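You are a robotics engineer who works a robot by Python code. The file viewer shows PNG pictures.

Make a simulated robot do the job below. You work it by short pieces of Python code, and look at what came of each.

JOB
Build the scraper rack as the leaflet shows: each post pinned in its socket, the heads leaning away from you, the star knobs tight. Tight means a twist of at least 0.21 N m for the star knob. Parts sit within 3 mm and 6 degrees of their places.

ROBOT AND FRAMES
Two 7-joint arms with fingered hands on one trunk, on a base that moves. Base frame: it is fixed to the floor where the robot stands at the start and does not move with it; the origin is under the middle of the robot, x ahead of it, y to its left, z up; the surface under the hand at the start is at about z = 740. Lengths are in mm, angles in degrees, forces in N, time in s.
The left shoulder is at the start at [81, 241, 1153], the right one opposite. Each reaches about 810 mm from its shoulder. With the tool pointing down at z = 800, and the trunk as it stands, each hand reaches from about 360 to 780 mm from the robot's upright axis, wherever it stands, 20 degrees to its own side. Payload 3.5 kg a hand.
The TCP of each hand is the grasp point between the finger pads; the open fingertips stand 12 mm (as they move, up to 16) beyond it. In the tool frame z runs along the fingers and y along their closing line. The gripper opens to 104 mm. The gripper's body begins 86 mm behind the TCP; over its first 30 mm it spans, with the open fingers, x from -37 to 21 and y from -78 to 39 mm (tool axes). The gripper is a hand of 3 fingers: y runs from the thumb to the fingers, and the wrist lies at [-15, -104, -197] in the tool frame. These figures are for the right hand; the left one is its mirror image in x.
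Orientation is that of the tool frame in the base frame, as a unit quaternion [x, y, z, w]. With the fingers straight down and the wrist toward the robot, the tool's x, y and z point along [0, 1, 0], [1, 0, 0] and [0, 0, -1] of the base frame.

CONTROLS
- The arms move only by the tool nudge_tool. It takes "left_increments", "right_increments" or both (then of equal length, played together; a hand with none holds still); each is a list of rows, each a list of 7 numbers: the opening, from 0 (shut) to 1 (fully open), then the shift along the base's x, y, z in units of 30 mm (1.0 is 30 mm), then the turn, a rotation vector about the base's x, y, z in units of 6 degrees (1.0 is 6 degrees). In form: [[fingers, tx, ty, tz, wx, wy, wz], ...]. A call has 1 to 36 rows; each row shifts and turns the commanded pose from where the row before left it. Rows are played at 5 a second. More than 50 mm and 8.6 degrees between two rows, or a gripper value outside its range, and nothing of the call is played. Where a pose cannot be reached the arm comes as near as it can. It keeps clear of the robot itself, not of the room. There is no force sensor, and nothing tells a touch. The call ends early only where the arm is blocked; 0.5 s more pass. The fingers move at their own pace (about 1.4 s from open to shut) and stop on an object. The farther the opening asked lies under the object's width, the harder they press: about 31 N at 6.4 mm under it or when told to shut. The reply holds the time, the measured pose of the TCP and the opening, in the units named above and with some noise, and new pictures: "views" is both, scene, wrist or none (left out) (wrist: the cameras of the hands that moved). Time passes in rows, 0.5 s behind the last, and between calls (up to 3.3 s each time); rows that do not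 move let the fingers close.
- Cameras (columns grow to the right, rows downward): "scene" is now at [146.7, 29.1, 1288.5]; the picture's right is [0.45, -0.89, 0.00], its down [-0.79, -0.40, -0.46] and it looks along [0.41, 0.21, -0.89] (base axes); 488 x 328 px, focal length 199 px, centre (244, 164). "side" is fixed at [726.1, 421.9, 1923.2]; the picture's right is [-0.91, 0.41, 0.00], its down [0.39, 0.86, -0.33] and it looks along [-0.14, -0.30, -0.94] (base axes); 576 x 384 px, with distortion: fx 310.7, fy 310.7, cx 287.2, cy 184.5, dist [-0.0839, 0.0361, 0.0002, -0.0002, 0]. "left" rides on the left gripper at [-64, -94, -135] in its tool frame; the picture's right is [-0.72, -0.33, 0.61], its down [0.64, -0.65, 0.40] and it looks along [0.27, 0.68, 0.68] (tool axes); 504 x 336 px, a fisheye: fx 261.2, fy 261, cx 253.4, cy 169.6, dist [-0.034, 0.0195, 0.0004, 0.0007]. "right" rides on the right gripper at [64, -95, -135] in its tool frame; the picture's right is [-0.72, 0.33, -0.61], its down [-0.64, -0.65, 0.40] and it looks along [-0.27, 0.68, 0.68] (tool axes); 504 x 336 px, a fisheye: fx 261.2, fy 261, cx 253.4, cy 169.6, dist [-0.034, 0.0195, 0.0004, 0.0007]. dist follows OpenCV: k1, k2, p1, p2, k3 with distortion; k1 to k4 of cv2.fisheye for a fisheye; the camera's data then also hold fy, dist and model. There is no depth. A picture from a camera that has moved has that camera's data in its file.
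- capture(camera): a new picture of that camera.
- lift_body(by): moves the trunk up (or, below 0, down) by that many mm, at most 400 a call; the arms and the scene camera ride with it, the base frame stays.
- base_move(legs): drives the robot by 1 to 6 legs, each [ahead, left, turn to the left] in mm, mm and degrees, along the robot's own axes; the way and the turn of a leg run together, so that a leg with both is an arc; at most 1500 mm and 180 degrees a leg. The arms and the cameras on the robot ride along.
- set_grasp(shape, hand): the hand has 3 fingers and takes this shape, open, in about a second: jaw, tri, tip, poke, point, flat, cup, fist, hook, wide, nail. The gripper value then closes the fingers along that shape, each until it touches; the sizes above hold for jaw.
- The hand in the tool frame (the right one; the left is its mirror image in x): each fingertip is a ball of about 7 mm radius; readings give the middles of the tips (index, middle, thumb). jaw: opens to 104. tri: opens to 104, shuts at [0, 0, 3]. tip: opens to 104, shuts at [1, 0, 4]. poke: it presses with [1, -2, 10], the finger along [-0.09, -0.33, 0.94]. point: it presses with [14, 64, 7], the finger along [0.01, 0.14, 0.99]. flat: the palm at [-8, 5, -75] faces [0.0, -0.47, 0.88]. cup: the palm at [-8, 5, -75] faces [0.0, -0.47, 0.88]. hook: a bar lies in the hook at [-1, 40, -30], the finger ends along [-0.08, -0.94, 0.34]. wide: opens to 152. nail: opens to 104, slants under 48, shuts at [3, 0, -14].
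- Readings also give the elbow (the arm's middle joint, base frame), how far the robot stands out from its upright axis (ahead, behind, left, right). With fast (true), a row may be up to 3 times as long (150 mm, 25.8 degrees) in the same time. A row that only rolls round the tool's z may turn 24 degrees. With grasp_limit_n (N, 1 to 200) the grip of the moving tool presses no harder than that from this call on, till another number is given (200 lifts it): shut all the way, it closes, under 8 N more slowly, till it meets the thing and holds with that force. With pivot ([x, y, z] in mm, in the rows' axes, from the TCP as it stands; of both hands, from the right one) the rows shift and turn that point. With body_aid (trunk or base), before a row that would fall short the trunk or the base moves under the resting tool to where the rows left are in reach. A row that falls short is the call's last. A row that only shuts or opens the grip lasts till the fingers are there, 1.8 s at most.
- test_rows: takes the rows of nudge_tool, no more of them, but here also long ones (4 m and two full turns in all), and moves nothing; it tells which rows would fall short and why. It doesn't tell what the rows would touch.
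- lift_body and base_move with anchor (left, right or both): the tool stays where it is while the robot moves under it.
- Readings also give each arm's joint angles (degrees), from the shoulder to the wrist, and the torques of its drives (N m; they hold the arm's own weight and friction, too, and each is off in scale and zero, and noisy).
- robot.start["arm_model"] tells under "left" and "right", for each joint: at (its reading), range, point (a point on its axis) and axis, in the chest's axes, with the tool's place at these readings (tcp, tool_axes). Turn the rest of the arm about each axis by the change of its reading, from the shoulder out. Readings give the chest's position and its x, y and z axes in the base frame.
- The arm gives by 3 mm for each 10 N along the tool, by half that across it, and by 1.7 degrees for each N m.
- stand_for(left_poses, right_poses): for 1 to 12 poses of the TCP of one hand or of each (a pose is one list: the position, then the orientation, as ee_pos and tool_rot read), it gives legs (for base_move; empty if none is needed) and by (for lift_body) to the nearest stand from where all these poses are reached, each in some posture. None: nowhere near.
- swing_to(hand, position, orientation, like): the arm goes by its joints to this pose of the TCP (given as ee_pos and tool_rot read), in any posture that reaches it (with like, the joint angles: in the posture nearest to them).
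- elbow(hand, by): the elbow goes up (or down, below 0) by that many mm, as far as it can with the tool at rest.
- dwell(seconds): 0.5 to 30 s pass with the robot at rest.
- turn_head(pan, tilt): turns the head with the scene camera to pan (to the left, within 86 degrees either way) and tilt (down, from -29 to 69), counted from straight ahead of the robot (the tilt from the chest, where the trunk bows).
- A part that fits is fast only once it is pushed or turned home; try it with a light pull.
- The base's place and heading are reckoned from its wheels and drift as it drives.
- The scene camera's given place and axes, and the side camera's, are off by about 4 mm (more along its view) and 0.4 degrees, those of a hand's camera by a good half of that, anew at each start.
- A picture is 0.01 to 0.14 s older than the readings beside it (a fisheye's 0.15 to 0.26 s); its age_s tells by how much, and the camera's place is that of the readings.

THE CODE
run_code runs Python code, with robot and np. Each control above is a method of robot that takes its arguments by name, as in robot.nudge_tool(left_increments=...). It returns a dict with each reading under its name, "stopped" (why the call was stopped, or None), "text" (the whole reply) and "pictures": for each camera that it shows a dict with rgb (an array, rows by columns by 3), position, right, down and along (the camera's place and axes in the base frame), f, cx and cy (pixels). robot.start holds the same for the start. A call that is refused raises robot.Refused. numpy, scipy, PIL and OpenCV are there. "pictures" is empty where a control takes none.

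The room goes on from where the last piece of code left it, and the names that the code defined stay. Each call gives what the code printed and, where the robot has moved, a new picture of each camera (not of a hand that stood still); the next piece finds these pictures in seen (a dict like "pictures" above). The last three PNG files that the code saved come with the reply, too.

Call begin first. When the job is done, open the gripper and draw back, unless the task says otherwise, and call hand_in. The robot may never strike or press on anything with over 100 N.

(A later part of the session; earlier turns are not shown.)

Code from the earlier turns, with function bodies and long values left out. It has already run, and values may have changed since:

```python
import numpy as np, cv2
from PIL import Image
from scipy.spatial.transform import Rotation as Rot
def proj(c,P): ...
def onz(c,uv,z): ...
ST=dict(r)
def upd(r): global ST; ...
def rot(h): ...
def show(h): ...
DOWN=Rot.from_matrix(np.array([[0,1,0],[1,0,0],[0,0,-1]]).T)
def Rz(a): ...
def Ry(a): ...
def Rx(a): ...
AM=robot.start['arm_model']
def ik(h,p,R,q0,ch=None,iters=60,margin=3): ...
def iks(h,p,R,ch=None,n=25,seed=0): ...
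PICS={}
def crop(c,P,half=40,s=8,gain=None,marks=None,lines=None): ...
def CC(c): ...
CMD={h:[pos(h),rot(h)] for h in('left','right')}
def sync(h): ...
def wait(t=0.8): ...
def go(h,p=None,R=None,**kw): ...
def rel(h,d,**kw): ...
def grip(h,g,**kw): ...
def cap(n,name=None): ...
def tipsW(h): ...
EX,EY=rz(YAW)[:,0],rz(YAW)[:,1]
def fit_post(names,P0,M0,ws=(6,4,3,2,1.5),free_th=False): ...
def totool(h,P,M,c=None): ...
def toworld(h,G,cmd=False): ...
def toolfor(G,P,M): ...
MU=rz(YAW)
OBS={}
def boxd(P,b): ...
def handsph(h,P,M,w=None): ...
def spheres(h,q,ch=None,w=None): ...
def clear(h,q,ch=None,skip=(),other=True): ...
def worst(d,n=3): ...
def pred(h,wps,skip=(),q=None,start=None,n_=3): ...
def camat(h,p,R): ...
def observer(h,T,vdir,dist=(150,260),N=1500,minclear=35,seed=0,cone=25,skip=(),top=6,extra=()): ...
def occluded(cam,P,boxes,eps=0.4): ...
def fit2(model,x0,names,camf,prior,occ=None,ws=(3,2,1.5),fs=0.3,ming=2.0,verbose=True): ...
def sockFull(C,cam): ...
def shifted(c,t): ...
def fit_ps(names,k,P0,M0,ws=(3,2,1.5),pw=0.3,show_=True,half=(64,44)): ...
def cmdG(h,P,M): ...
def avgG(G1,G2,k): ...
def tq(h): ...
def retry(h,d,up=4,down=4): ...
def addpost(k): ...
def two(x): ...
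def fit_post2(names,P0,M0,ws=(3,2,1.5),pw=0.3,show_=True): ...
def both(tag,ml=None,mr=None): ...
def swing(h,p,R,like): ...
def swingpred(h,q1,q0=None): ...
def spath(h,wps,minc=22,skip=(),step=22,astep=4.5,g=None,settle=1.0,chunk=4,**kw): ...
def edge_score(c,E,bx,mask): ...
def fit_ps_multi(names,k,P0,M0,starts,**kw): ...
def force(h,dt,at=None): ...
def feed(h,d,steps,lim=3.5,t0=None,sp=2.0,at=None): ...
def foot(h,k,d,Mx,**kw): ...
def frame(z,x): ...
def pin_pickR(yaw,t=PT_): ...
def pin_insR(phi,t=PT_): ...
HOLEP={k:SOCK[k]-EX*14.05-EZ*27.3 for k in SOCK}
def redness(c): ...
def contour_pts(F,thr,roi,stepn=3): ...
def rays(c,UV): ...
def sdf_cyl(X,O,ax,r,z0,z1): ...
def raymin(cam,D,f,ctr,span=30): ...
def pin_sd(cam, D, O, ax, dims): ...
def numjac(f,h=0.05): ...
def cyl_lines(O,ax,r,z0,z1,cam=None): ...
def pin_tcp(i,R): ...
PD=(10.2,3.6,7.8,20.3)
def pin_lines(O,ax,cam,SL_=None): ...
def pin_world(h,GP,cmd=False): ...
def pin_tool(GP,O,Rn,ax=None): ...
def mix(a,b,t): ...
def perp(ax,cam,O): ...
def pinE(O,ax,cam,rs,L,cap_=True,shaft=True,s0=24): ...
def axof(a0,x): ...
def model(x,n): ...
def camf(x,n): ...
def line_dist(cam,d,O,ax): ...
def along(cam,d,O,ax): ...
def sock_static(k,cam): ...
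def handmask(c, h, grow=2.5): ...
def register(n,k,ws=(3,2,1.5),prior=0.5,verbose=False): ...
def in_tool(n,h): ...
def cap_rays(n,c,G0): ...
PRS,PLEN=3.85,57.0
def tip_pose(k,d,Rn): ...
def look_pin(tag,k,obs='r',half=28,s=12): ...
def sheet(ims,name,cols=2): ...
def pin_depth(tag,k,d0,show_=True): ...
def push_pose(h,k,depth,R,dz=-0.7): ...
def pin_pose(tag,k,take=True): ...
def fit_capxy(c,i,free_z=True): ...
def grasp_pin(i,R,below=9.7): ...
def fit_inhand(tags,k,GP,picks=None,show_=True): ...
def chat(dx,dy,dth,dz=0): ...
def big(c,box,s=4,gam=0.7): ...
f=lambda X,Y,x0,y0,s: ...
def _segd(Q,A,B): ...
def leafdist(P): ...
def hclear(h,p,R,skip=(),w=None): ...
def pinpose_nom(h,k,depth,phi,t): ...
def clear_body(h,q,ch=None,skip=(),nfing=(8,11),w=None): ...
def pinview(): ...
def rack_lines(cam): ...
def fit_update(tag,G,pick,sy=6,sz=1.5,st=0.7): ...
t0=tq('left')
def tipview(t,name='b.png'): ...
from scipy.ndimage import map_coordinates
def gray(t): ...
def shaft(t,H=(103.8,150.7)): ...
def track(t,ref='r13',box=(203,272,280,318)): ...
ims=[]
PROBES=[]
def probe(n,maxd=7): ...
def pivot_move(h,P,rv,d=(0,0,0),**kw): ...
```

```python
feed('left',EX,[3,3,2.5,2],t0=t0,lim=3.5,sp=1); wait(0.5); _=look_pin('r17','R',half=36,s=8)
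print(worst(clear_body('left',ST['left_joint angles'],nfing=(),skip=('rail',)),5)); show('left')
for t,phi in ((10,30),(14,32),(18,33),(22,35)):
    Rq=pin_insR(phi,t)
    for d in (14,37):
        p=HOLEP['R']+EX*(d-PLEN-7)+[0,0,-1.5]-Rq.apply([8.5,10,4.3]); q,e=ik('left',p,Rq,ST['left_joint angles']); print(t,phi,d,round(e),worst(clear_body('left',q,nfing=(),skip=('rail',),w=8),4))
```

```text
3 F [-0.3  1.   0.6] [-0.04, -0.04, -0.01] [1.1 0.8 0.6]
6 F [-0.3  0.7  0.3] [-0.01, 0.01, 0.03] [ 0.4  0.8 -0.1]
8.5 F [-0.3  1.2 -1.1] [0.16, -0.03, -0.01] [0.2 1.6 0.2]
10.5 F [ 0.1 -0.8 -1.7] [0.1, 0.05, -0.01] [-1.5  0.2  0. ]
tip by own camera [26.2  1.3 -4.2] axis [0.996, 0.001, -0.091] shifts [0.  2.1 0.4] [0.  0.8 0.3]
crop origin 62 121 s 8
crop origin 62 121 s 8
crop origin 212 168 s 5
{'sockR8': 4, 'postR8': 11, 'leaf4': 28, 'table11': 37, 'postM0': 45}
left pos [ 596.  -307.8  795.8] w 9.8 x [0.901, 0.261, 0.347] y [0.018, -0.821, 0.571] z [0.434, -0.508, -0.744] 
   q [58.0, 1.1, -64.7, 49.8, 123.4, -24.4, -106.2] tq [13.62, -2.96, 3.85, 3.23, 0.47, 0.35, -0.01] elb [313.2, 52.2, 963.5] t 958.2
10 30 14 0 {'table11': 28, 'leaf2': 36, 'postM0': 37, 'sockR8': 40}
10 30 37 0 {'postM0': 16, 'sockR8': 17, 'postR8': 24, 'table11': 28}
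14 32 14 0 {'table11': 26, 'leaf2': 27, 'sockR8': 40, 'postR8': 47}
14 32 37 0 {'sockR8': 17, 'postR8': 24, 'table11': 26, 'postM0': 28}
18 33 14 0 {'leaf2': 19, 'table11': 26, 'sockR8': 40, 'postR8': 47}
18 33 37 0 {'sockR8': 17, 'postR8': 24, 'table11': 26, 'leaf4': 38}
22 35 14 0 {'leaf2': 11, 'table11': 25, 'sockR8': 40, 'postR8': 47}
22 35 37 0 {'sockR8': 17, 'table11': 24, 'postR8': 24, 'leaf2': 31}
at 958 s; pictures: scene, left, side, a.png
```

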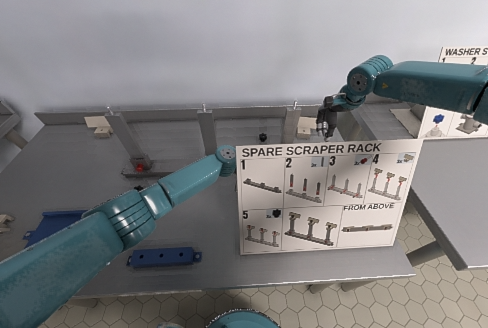

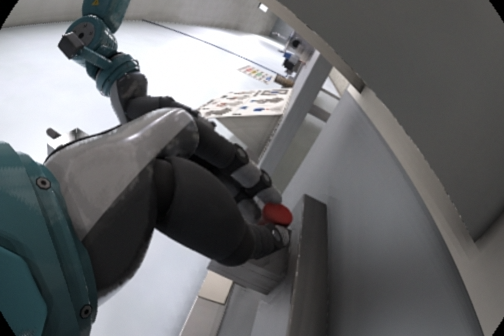

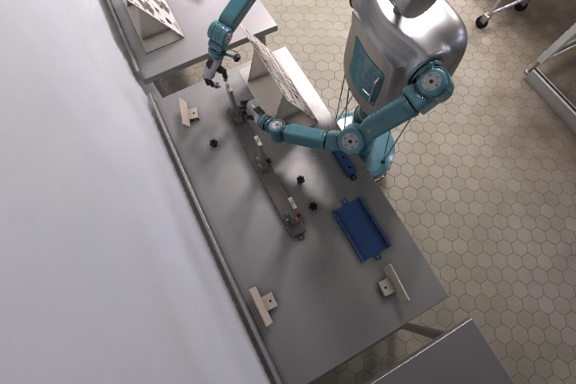

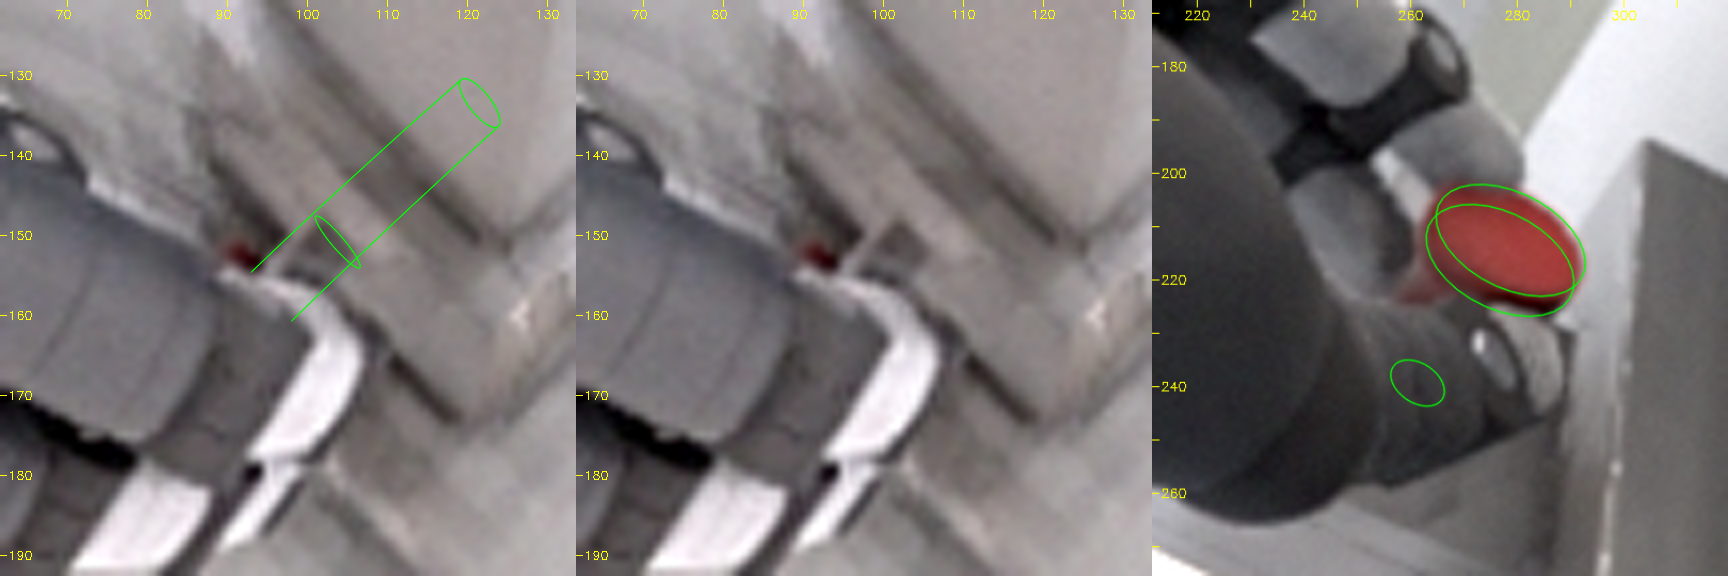

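```python
grip('left',0.22); grip('left',0.31)
zt=rot('left').apply([0,0,1]); rel('left',-zt*28,step=3,free=False,check=False); print(worst(clear_body('left',ST['left_joint angles'],nfing=(),skip=('rail',)),4))
RQ=pin_insR(32,15); p=HOLEP['R']+EX*(12-PLEN-7)+[0,0,-1.5]-RQ.apply([8.5,10,4.3])+EY*(-1.5); zq=RQ.apply([0,0,1])
wps=[(p-zq*26+EX*6,RQ)]; print(pred('left',wps,skip=('rail',)))
spath('left',wps,minc=12,step=5,astep=2.5,skip=('rail',))
pin_depth('r18','R',25)
```

```text
left width 21.2 tips [[-9.0, 18.0, 4.2], [8.2, 19.8, 3.1], [-0.4, -18.7, 3.2]]
left width 29.4 tips [[-8.4, 22.9, 3.1], [8.5, 23.4, 3.6], [-0.2, -23.5, 3.2]]
{'sockR8': 17, 'postR8': 22, 'leaf0': 42, 'table11': 52}
({'leaf': 30, 'table': 42, 'sockR': 43}, 0, [64, 11, -79, 65, 121, -21, -83])
left clear {'leaf': 30, 'sockR': 30, 'postR': 37} q [65.8, 11.3, -81.6, 65.3, 124.7, -19.6, -84.5]
crop origin 208 199 s 8
crop origin 49 116 s 8
pin depth [('r', np.float64(27.75), np.float64(0.72), 90)]
at 968 s; pictures: scene, left, side, a.png
```

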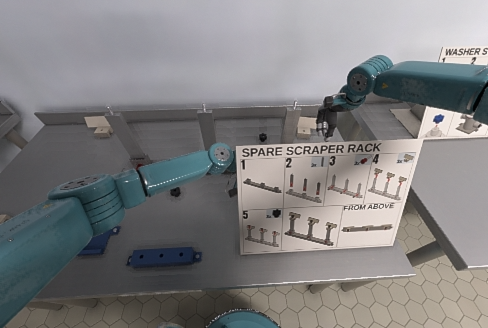

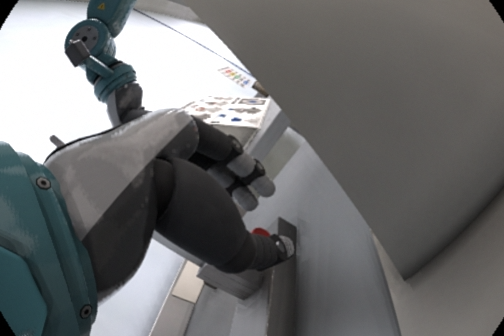

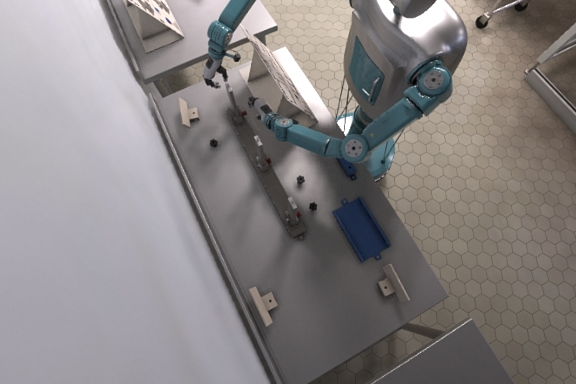

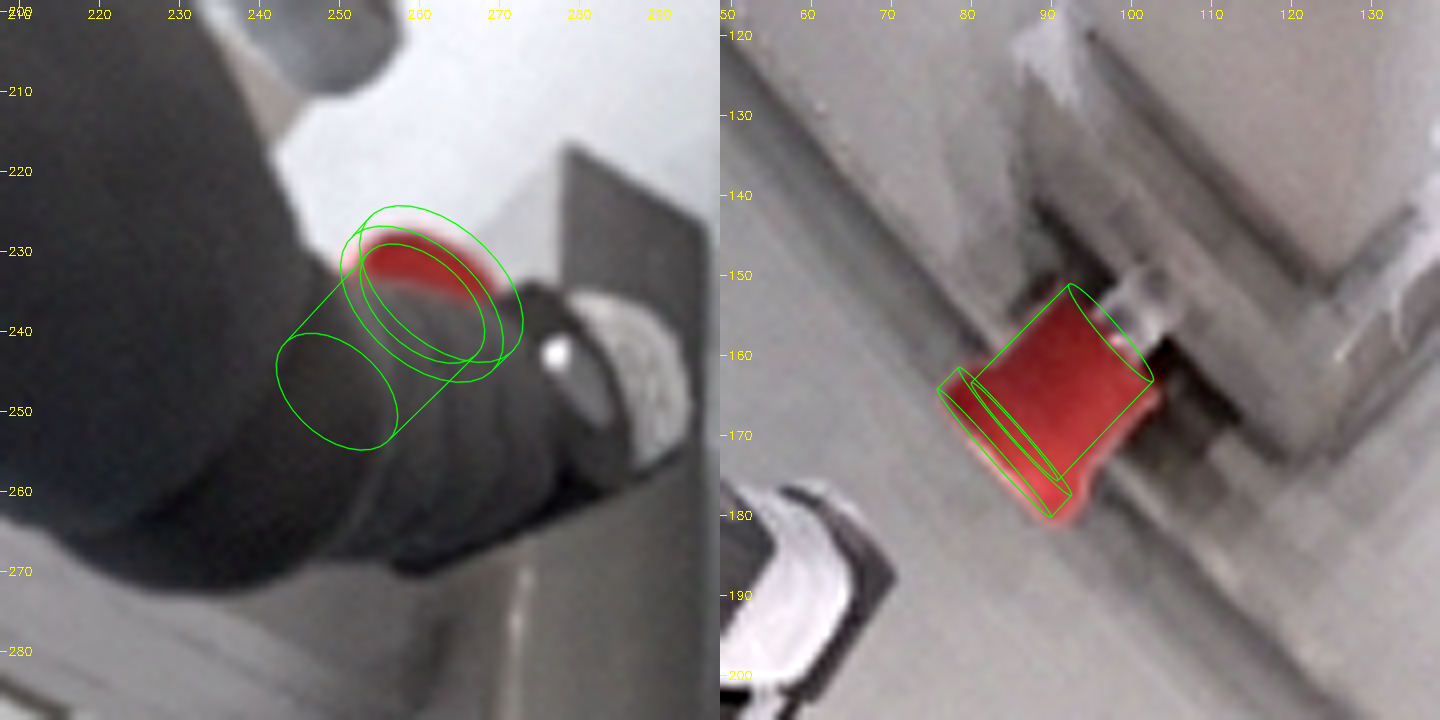

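```python
grip('left',0.06,grasp_limit_n=200)
p,R=push_pose('left','R',18,RQ,dz=-1.5); p=p-EY*1.8
go('left',p-zq*12,R,step=3,free=False,check=False); go('left',p,R,step=3,free=False,check=False)
t0=tq('left'); print((tipsW('left')-HOLEP['R'])@MU)
s=feed('left',EX,[4,3,3,3,2,2,2,2,2,1.5,1.5],t0=t0,lim=10,sp=1.5); wait(0.5); pin_depth('r19','R',36); print(worst(clear_body('left',ST['left_joint angles'],nfing=(),skip=('rail',)),4))
```

```text
left width 5.0 tips [[-8.0, 10.3, 3.7], [8.9, 9.4, 4.5], [0.6, -10.8, 3.1]]
[[-63.3  -4.2  -3.6]
 [-46.7  -1.5  -1.1]
 [-55.2  15.2 -12.4]]
4 F [ 0.  -0.3 -0.1] [0.02, 0.01, 0.01] [-1.7 -0.5 -0.3]
7 F [ 0.2  0.1 -0.5] [0.07, -0.04, 0.04] [-1.   2.   0.5]
10 F [ 0.5 -0.7 -0.6] [0.1, -0.05, 0.05] [-1.5  0.4 -0.8]
13 F [0.  1.  0.5] [0.05, -0.04, 0.02] [-0.8 -0.1 -2.9]
15 F [-0.3  1.1  0.3] [0.07, -0.01, -0.02] [-0.4 -0.9 -2.3]
17 F [-0.1  0.9  0.1] [0.06, -0.02, 0.02] [-1.5  0.1 -1.5]
19 F [ 0.   0.2 -0.2] [0.09, 0.0, 0.03] [-1.3  1.5 -1. ]
21 F [-2.3  0.   0.2] [0.0, 0.5, -0.09] [-2.4  0.3 -0.7]
  path err [-3.1 -0.6 -0.5] [ 0.1  0.3 -0.5]
23 F [-7.1 -0.5 -0.3] [-0.06, 1.6, -0.22] [-3.1 -0.6 -0.5]
  path err [-4.2 -0.8 -0.5] [ 0.1  0.5 -0.7]
24.5 F [-10.4   0.8  -0.2] [-0.13, 2.23, -0.33] [-4.2 -0.8 -0.5]
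load
crop origin 193 186 s 8
crop origin 59 106 s 8
pin depth [('r', np.float64(41.0), np.float64(0.91), 71)]
{'sockR8': 17, 'postR8': 24, 'table11': 25, 'postM0': 29}
at 986 s; pictures: scene, left, side, a.png
```

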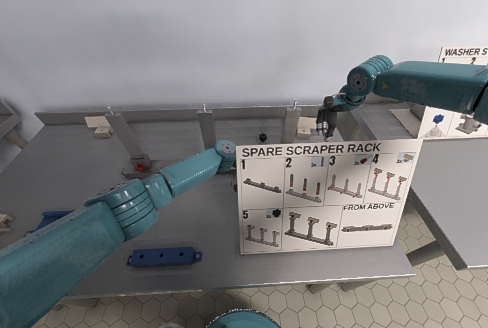

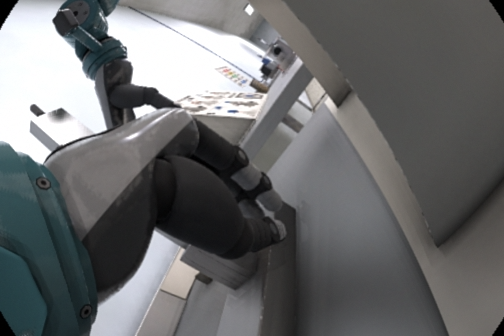

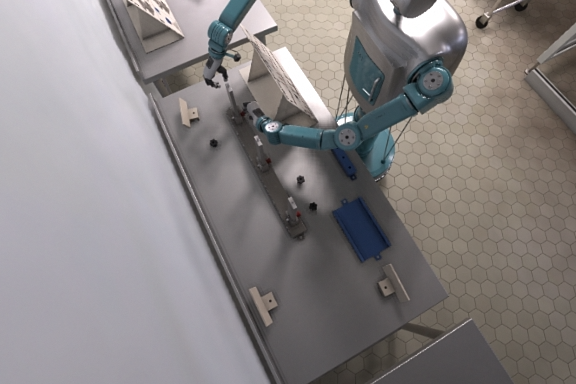

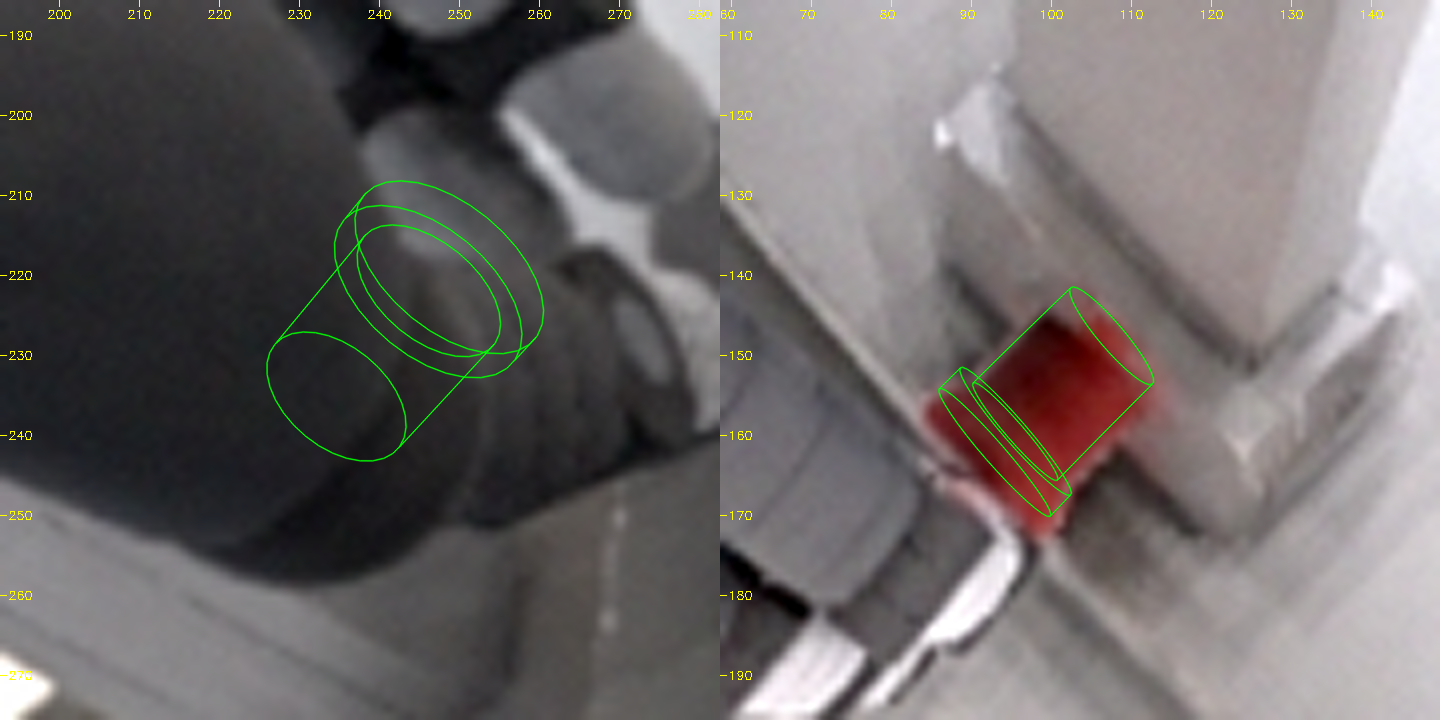

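```python
s=feed('left',EX,[1.5],t0=t0,lim=14,sp=1.5)
rel('left',-EX*20,step=3,free=False,check=False); sync('left')
p0,R0=CMD['left']
wps=[(p0+MU@[-4,25,25],R0),(p0+MU@[-6,70,45],R0)]; print(pred('left',wps,skip=('rail',)))
spath('left',wps,minc=15,step=8,skip=('rail',)); wait(0.5)
pin_pose('r20','R')
OBS['pinR']=(OBS['pinL'][0]+HOLEP['R']-HOLEP['L'],)+tuple(OBS['pinL'][1:])
```

```text
path err [-5.8 -1.  -0.7] [ 0.   0.5 -1. ]
1.5 F [-13.1   1.3  -0.8] [-0.02, 2.78, -0.48] [-5.8 -1.  -0.7]
({'leaf': 36, 'sockR': 36, 'postR': 43}, 0, [66, 22, -79, 75, 122, -23, -81])
left clear {'sockR': 34, 'leaf': 37, 'postR': 41} q [67.1, 21.4, -80.1, 74.9, 123.6, -22.2, -81.1]
R cap offset [-1.2 -6.6 22.9] head base [-1.4 -5.6 19.9] tilt deg [ 2.7 -8.4] [-0.  -0.7] [0, 97]
crop origin 230 176 s 12
crop origin 71 126 s 12
at 995 s; pictures: scene, left, side, a.png
```

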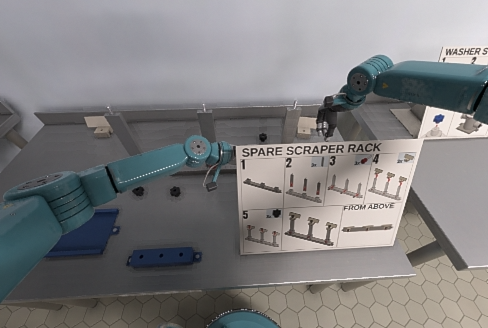

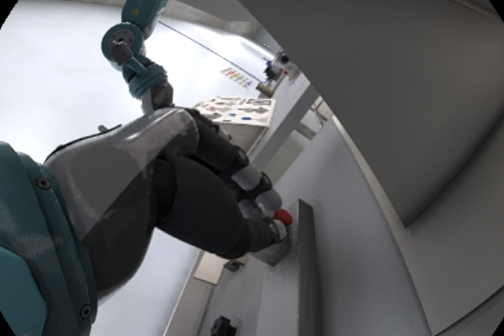

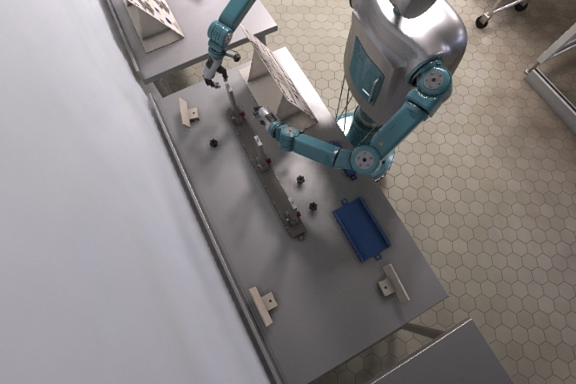

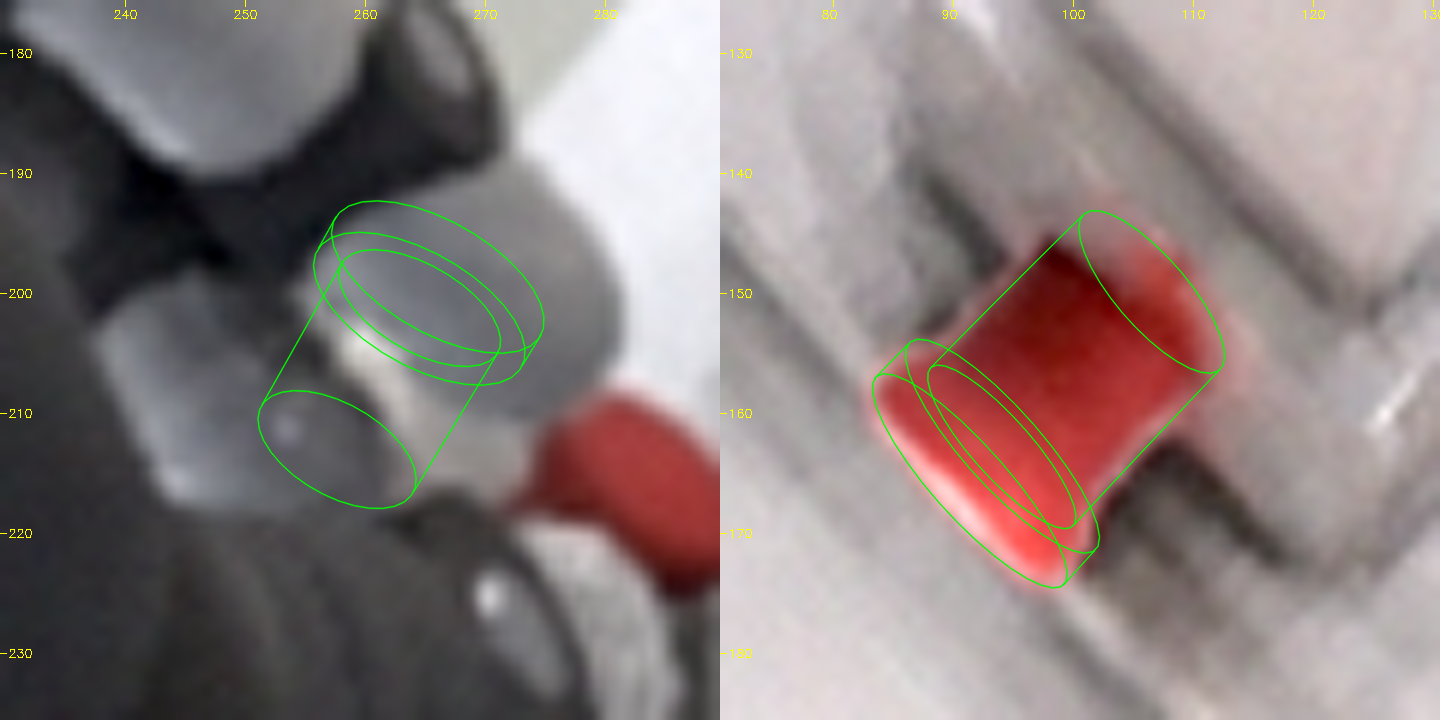

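```python
p0,R0=CMD['left']
wps=[(p0+MU@[-12,70,30],R0),(p0+MU@[-50,200,70],R0)]; print(pred('left',wps))
spath('left',wps,minc=20,step=15); wait(0.5); both('r21')
c=CC(PICS['r21l']); c2=CC(PICS['r21r']); O=HOLEP['R']-EX*PD[3]; OM=HOLEP['M']-EX*PD[3]
sheet([crop(c,O,half=24,s=12,lines=pin_lines(O,EX,c['position'])),crop(c,OM,half=24,s=12,lines=pin_lines(OM,EX,c['position'])),crop(c2,[797,-413,780],half=72,s=4)],'a.png',3)
```

```text
({'postM': 51, 'leaf': 52, 'rail': 73}, 0, [62, 59, -69, 103, 134, -33, -86])
left clear {'leaf': 52, 'postM': 55, 'rail': 80} q [62.7, 59.1, -69.6, 103.8, 134.0, -33.1, -85.6]
crop origin 278 164 s 12
crop origin 281 275 s 12
crop origin 199 55 s 4
at 1001 s; pictures: scene, left, side, a.png
```

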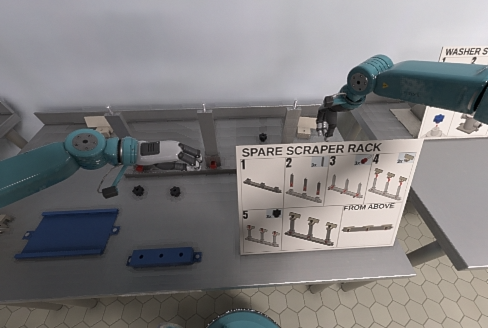

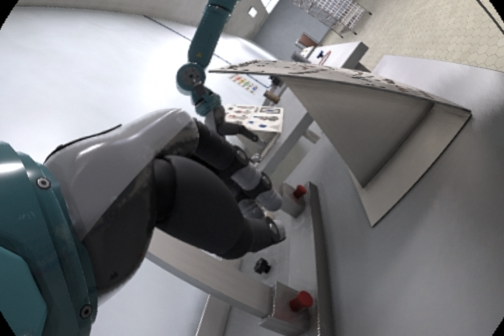

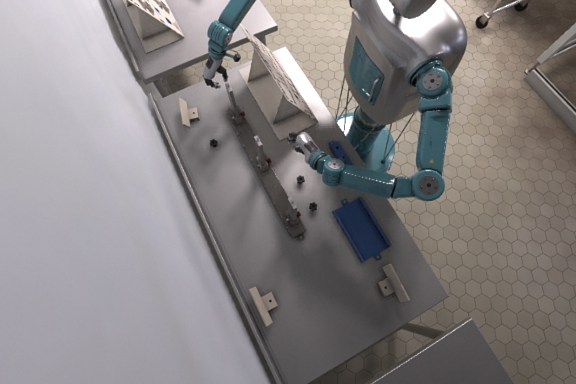

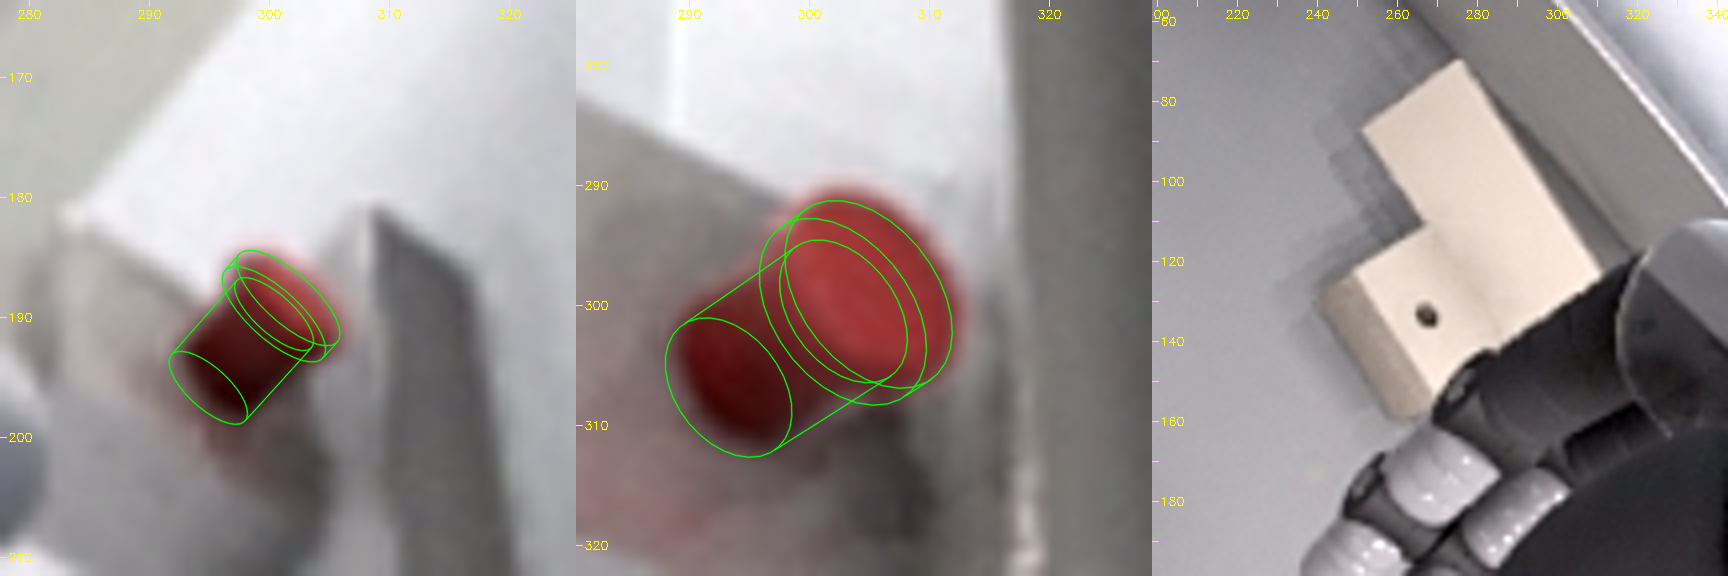

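```python
print(AM['right']['range'],AM['left']['range'])
HR0=np.array([797,-413,762.])
def Rgrip(h,side,tilt,roll=0,yaw=0):
    # closing line along y; side=+1: fingers on +y side (wrist to the right); tilt: fingers lean forward
    t=np.radians(tilt); z=np.array([np.sin(t),0,-np.cos(t)]); y=np.array([0,side,0.]); x=np.cross(y,z)
    return Rz(yaw)*Rx(roll)*frame(z,x)
def bestq(h,p,R,ch=None,skip=(),n=10,other=False):
    S=iks(h,p,R,ch,n=n); best=None
    for m,q,el in S:
        cl=clear(h,q,ch,skip=skip,other=other); cl.pop('table'); sc=min(min(cl.values()),60)+min(m,15)
        if best is None or sc>best[0]: best=(round(sc),round(m),q.round().astype(int).tolist(),worst(cl,2))
    return best
for dx,dy in ((0,-171),(80,-171),(80,-50),(80,-300),(120,-171)):
    ch=chat(dx,dy,0)
    for tilt in (0,20,40):
        print(dx,dy,'width grip tilt',tilt,bestq('right',HR0,Rgrip('right',1,tilt),ch,skip=('hR',)))
    print(dx,dy,'plate grip',bestq('right',HR0+[38,0,35],Ry(28)*DOWN,ch,skip=('hR','back')))
```

```text
[[-66.0, 170.0], [-23.0, 147.0], [-147.0, 147.0], [2.0, 144.0], [-164.0, 164.0], [-115.0, 115.0], [-172.0, 172.0]] [[-66.0, 170.0], [-23.0, 147.0], [-147.0, 147.0], [2.0, 144.0], [-164.0, 164.0], [-115.0, 115.0], [-172.0, 172.0]]
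0 -171 width grip tilt 0 None
0 -171 width grip tilt 20 None
0 -171 width grip tilt 40 None
0 -171 plate grip None
80 -171 width grip tilt 0 None
80 -171 width grip tilt 20 None
80 -171 width grip tilt 40 (-26, 3, [85, 17, -144, 23, 31, 43, 25], {'leaf': -29, 'rail': 85})
80 -171 plate grip None
80 -50 width grip tilt 0 None
80 -50 width grip tilt 20 None
80 -50 width grip tilt 40 None
80 -50 plate grip None
80 -300 width grip tilt 0 None
80 -300 width grip tilt 20 None
80 -300 width grip tilt 40 (-10, 3, [89, 8, -144, 35, -145, -26, -155], {'leaf': -13, 'rail': 85})
80 -300 plate grip None
120 -171 width grip tilt 0 None
120 -171 width grip tilt 20 None
120 -171 width grip tilt 40 (17, 3, [95, 28, -144, 53, 39, 29, 9], {'leaf': 14, 'rail': 85})
120 -171 plate grip None
at 1001 s; pictures: none, as the robot has not moved
```

```python
pr,Rr=CMD['right']; spath('right',[(pr*[1,1,0]+[0,0,1110],Rr)],minc=25)
def pose7(p,R): return [*map(float,p),*map(float,R.as_quat())]
for nm,p,R in [('w0',HR0,Rgrip('right',1,0)),('w20',HR0,Rgrip('right',1,20)),('w40',HR0,Rgrip('right',1,40)),('plate',HR0+[38,0,35],Ry(28)*DOWN)]:
    r=robot.stand_for(right_poses=[pose7(p,R)]); print(nm,r['text'][:300])
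for nm,p,R in [('FL w20',[792,421,762],Rgrip('left',-1,20)),('FL w0',[792,421,762],Rgrip('left',-1,0))]:
    r=robot.stand_for(left_poses=[pose7(p,R)]); print(nm,r['text'][:300])
print(robot.start.keys()); print(robot.start['text'][:1500])
```

```text
path err [-3.3  2.7 -0.6] [ 0.  -0.1  0. ]
right clear {'postR': 73, 'leaf': 117, 'sockR': 153} q [123.6, 30.0, -103.7, 56.2, -79.1, 79.8, -161.8]
w0 legs: [[75.0, -225.0, 0.0], [0.0, 0.0, 60.0]]
by: -100.0
w20 legs: [[75.0, -150.0, 0.0], [0.0, 0.0, 30.0]]
by: -100.0
w40 legs: [[75.0, -75.0, 0.0], [0.0, 0.0, 15.0]]
by: -100.0
plate legs: [[75.0, -225.0, 0.0], [0.0, 0.0, 60.0]]
by: -100.0
FL w20 legs: [[75.0, 450.0, 0.0], [0.0, 0.0, -30.0]]
by: -100.0
FL w0 legs: [[75.0, 600.0, 0.0], [0.0, 0.0, -60.0]]
by: -100.0
dict_keys(['stopped', 'text', 'time_s', 'left_ee_pos', 'left_tool_rot', 'left_gripper_width', 'left_shape', 'left_fingertips', 'left_joint angles', 'left_joint torques', 'left_elbow', 'right_ee_pos', 'right_tool_rot', 'right_gripper_width', 'right_shape', 'right_fingertips', 'right_joint angles', 'right_joint torques', 'right_elbow', 'trunk travel left (down, up)', 'robot x, y, heading', 'stands out', 'chest position', 'chest axes', 'head pan, tilt', 'pictures', 'arm_model'])
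time_s: 0.0
left_ee_pos: [367.2, 458.2, 1011.5]
left_tool_rot: [0.707, 0.707, 0.001, 0.0]
left_gripper_width: 103.4
left_shape: jaw
left_fingertips: [[-5.7, 58.7, 2.9], [11.0, 59.2, 3.8], [0.2, -59.3, 1.9]]
left_joint angles: [-5.2, 58.9, 52.1, 129.4, 73.0, -98.6, 13.4]
left_joint torques: [3.33, 10.1, 3.83, -0.02, -0.06, 0.71, -0.02]
left_elbow: [63.0, 513.3, 1018.6]
right_ee_pos: [409.6, 13.1, 1033.1]
right_tool_rot: [0.707, 0.707, 0.0, 0.0]
right_gripper_width: 103.5
right_shape: jaw
right_fingertips: [[5.9, 58.1, 3.0], [-10.8, 59.0, 4.1], [0.7, -58.9, 1.7]]
right_joint angles: [104.0, 10.2, -77.4, 121.0, -116.1, 110.5, -77.7]
right_joint torques: [13.82, 0.38, 7.64, -0.5, -0.49, -0.04, -0.02]
right_elbow: [380.9, -268.4, 1181.8]
trunk travel left (down, up): [-250.0, 504.0]
robot x, y, heading: [0.7, 0.5, -0.0]
stands out: [486.0, 240.0, 577.0, 334.0]
chest position: [61.9, 0.0, 1156.7]
chest axes: [[0.9853, 0.0, -0.1709], [0.0, 1.0, 0.0], [0.1709, 0.0, 0.9853]]
head pan, tilt: [27.0, 62.5]
at 1006 s; pictures: scene, right, side
```

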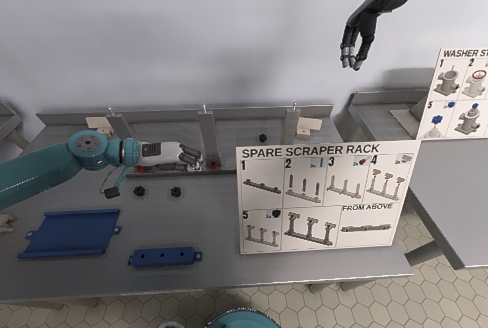

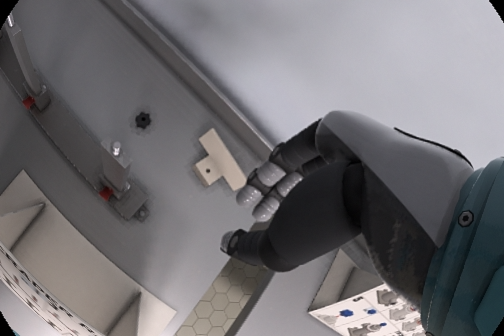

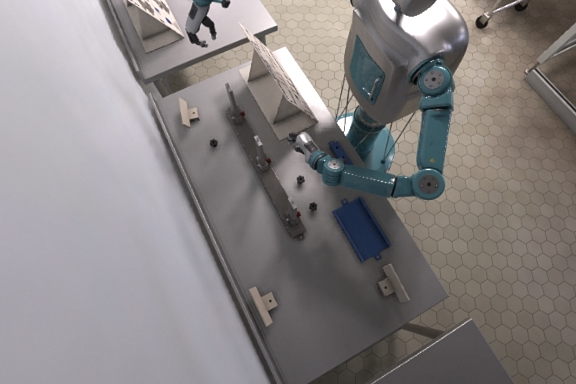

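```python
for dx in (0,-100,-200,-300,-500):
    ch=chat(dx,-171,0); print(dx,worst(clear('left',ST['left_joint angles'],ch)),worst(clear('right',ST['right_joint angles'],ch)))
cap('right','hr1')
def bmove(legs,**kw):
    r=upd(robot.base_move(legs=legs,**kw)); wait(1.0); sync('left'); sync('right'); print('base',ST['robot x, y, heading'],[l for l in r['text'].split('\n') if 'bump' in l or 'short' in l]); return r
bmove([[-600,0,0]])
upd(robot.turn_head(pan=0,tilt=45)); wait(0.8); c=cap('scene','under'); Image.fromarray(big(c,(0,0,488,328),3,gam=0.6)).save('a.png')
```

```text
0 {'leaf': 96, 'postM': 97, 'postL': 99} {'postR': 115, 'leaf': 158, 'wall': 250}
-100 {'leaf': 92, 'pins': 122, 'table': 143} {'leaf': 99, 'postR': 134, 'sockR': 291}
-200 {'pins': 105, 'leaf': 131, 'table': 143} {'leaf': 84, 'postR': 194, 'sockR': 327}
Traceback (most recent call last):
  File "code174", line 2, in <module>
    ch=chat(dx,-171,0); print(dx,worst(clear('left',ST['left_joint angles'],ch)),worst(clear('right',ST['right_joint angles'],ch)))
                                       ~~~~~^^^^^^^^^^^^^^^^^^^^^^^^^^^^^^^^^^^
  File "code40", line 25, in clear
    d=dict(leaf=(leafdist(C)-rr).min(),table=(C[:,2]-rr-740)[C[:,0]>200].min())
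                                             ~~~~~~~~~~~~~~~~~~~~~~~~~~~~~~~^^
ValueError: zero-size array to reduction operation minimum which has no identity
at 1006 s; pictures: none, as the robot has not moved
```

```python
def clear(h,q,ch=None,skip=(),other=True):
    C,rr=spheres(h,q,ch)
    d=dict(leaf=(leafdist(C)-rr).min(),table=(np.hypot(np.maximum(0,235-C[:,0]),np.maximum(0,C[:,2]-740))-rr).min())
    for k,b in OBS.items():
        if k not in skip: d[k]=(boxd(C,b)-rr).min()
    if other:
        o='left' if h=='right' else 'right'; C2,r2=spheres(o,ST[o+'_joint angles'],ch)
        d['arm']=(np.linalg.norm(C[:,None]-C2[None],axis=2)-rr[:,None]-r2[None]).min()
    return {k:int(v) for k,v in d.items()}
for dx in (-300,-500):
    ch=chat(dx,-171,0); print(dx,worst(clear('left',ST['left_joint angles'],ch)),worst(clear('right',ST['right_joint angles'],ch)))
cap('right','hr1')
def bmove(legs,**kw):
    r=upd(robot.base_move(legs=legs,**kw)); wait(1.0); sync('left'); sync('right'); print('base',ST['robot x, y, heading'],[l for l in r['text'].split('\n') if 'bump' in l or 'short' in l]); return r
upd(robot.turn_head(pan=-80,tilt=60)); wait(0.5); c1=cap('scene','lookR'); upd(robot.turn_head(pan=80,tilt=60)); wait(0.5); c2=cap('scene','lookL')
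sheet([big(c2,(0,0,488,328),2,gam=0.7)[:,88:-88],big(c1,(0,0,488,328),2,gam=0.7)[:,88:-88]],'a.png')
```

```text
-300 {'pins': 142, 'table': 148, 'leaf': 201} {'leaf': 144, 'postR': 272, 'table': 345}
-500 {'table': 272, 'pins': 306, 'arm': 357} {'leaf': 310, 'table': 355, 'arm': 357}
at 1012 s; pictures: scene, side, a.png
```

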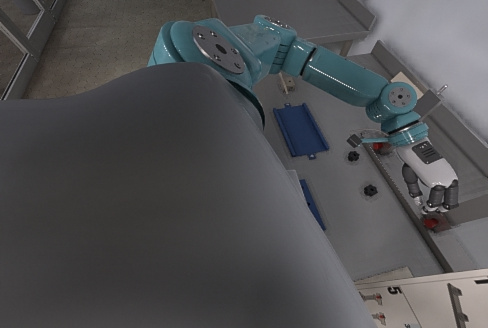

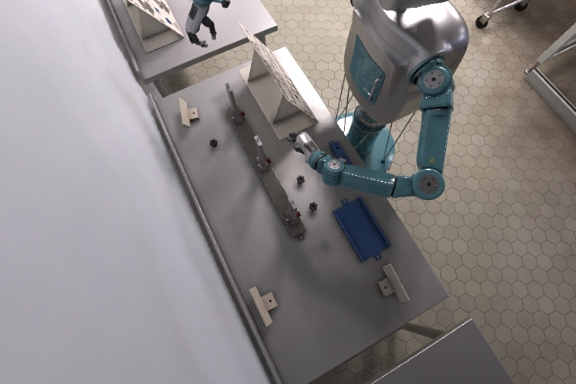

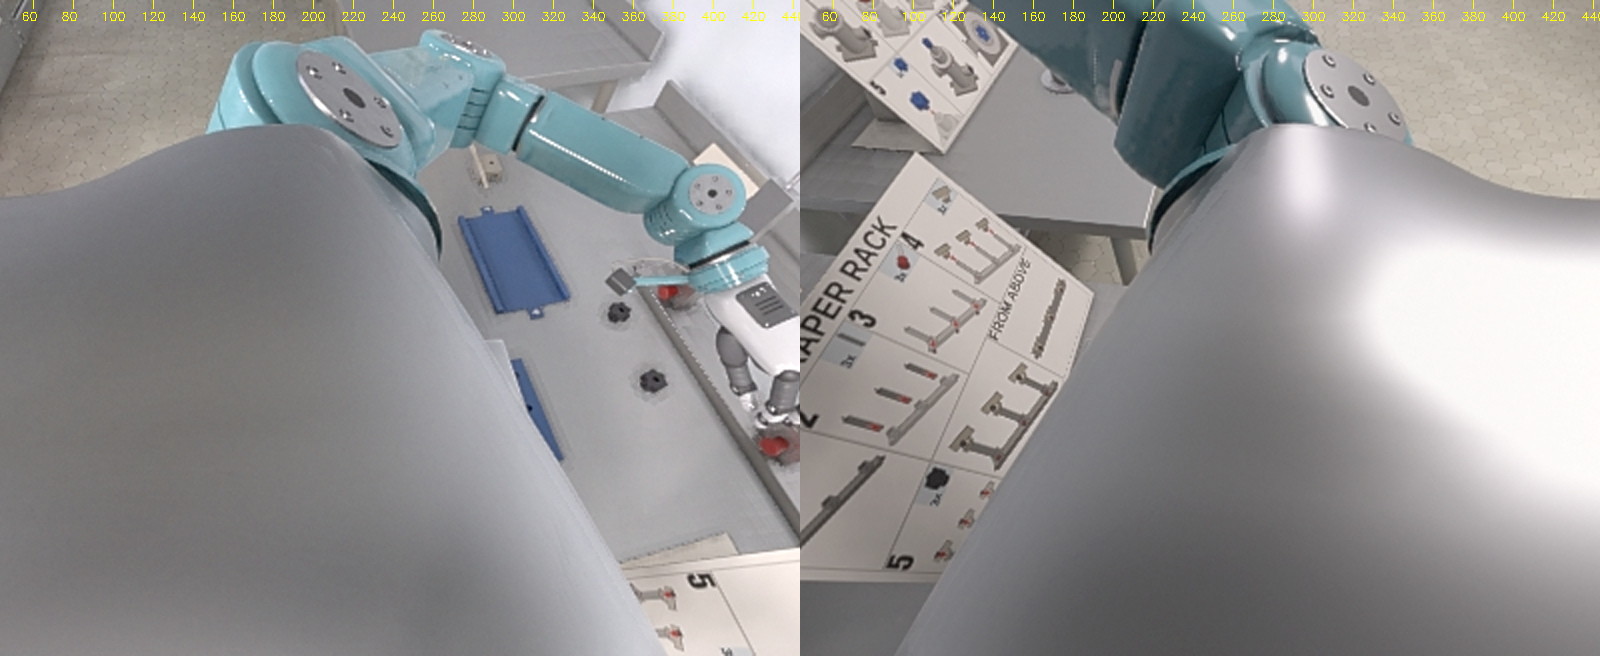

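```python
upd(robot.turn_head(pan=0,tilt=45)); s_=cap('side','sd2')
for nm,uv,z in (('wheel',(483,22),40),('wheel2',(521,5),40),('frame',(527,72),0),('frame2',(576,120),0),('frame3',(576,28),0),('base edge',(392,160),200)): print(nm,onz(s_,uv,z))
for nm,uv in (('front right',(287,47)),('front left',(446,295)),('back right',(150,92)),('nb corner',(277,27)),('left nb',(470,320))): print(nm,onz(s_,uv,740))
im=big(s_,(280,0,576,260),4); 
for cx in (0,-250,-500):
    P=np.array([[cx+240*np.cos(a),-171+240*np.sin(a),150] for a in np.linspace(0,6.283,40)]); q=(proj(s_,P)-[280,0]+.5)*4; cv2.polylines(im,[q.astype(np.int32)],True,(0,255,0),1)
Image.fromarray(im).save('a.png')
```

```text
wheel [-1606.6  -805.4    40. ]
wheel2 [-2034.2  -832.8    40. ]
frame [-1663.3  -265.3     0. ]
frame2 [-1720.6   234.5     0. ]
frame3 [-2350.2  -459.1     0. ]
base edge [-168.3   -5.2  200. ]
front right [ 266.5 -597.6  740. ]
front left [201.2 680.1 740. ]
back right [ 947.  -624.8  740. ]
nb corner [ 258.8 -736.6  740. ]
left nb [167.8 791.7 740. ]
at 1014 s; pictures: scene, side, a.png
```

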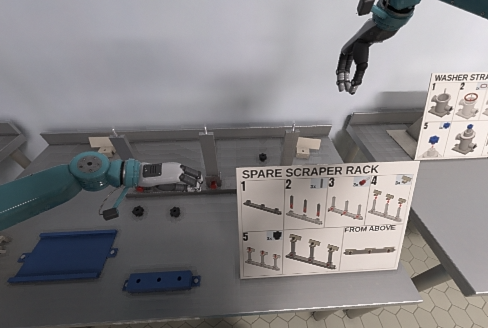

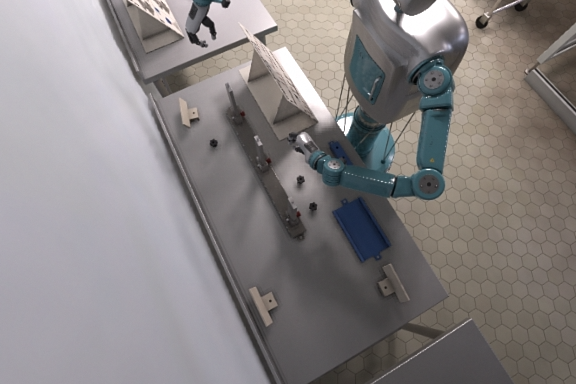

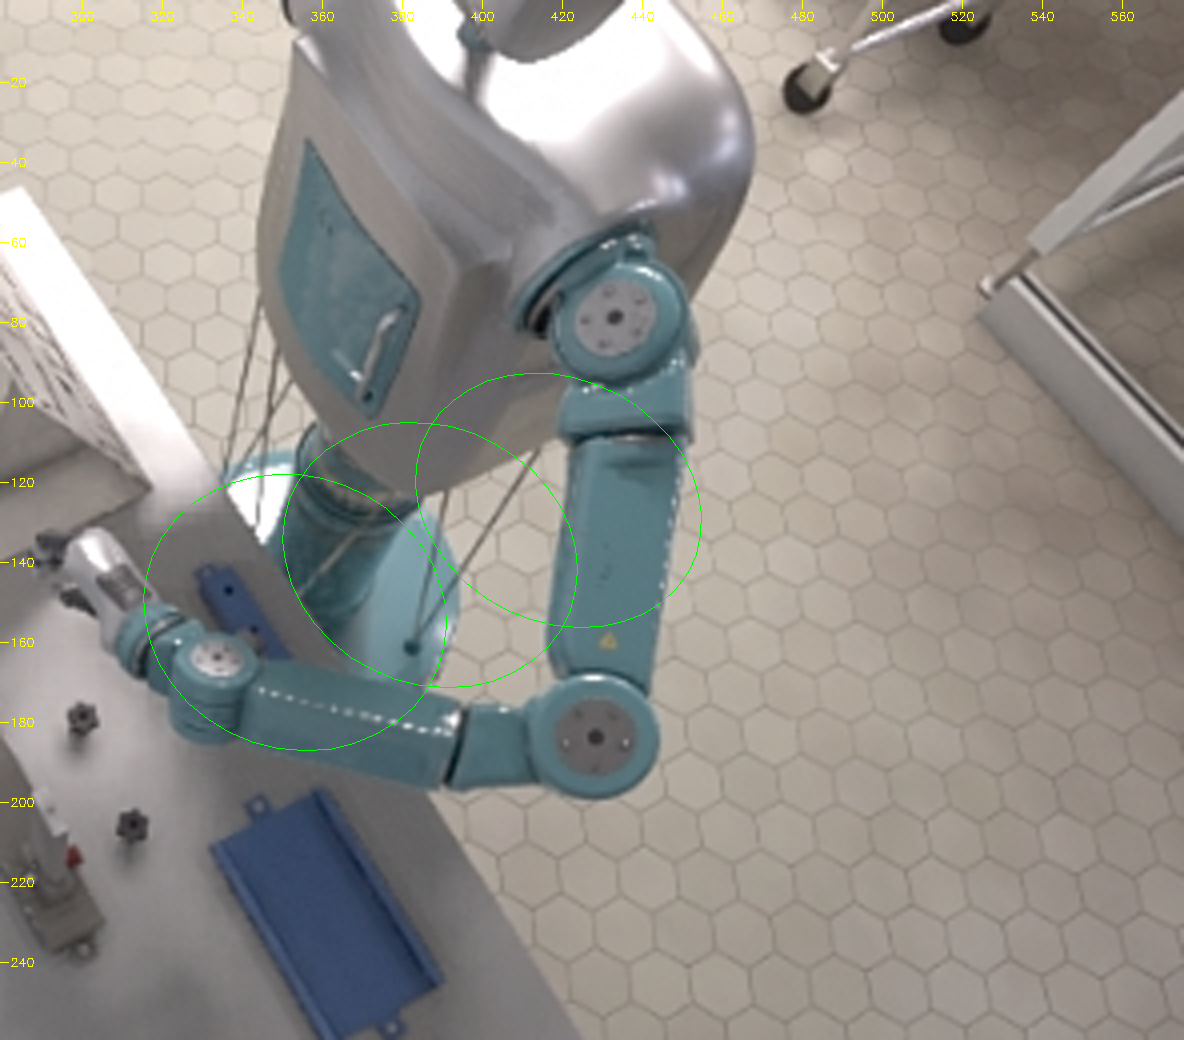

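```python
bmove([[-600,0,0]])
upd(robot.turn_head(pan=8,tilt=40)); wait(0.8); c=cap('scene','under'); Image.fromarray(big(c,(0,0,488,328),3,gam=0.6)).save('a.png')
```

```text
base [-601.4, -173.7, 1.0] []
at 1020 s; pictures: scene, right, left, side, a.png
```

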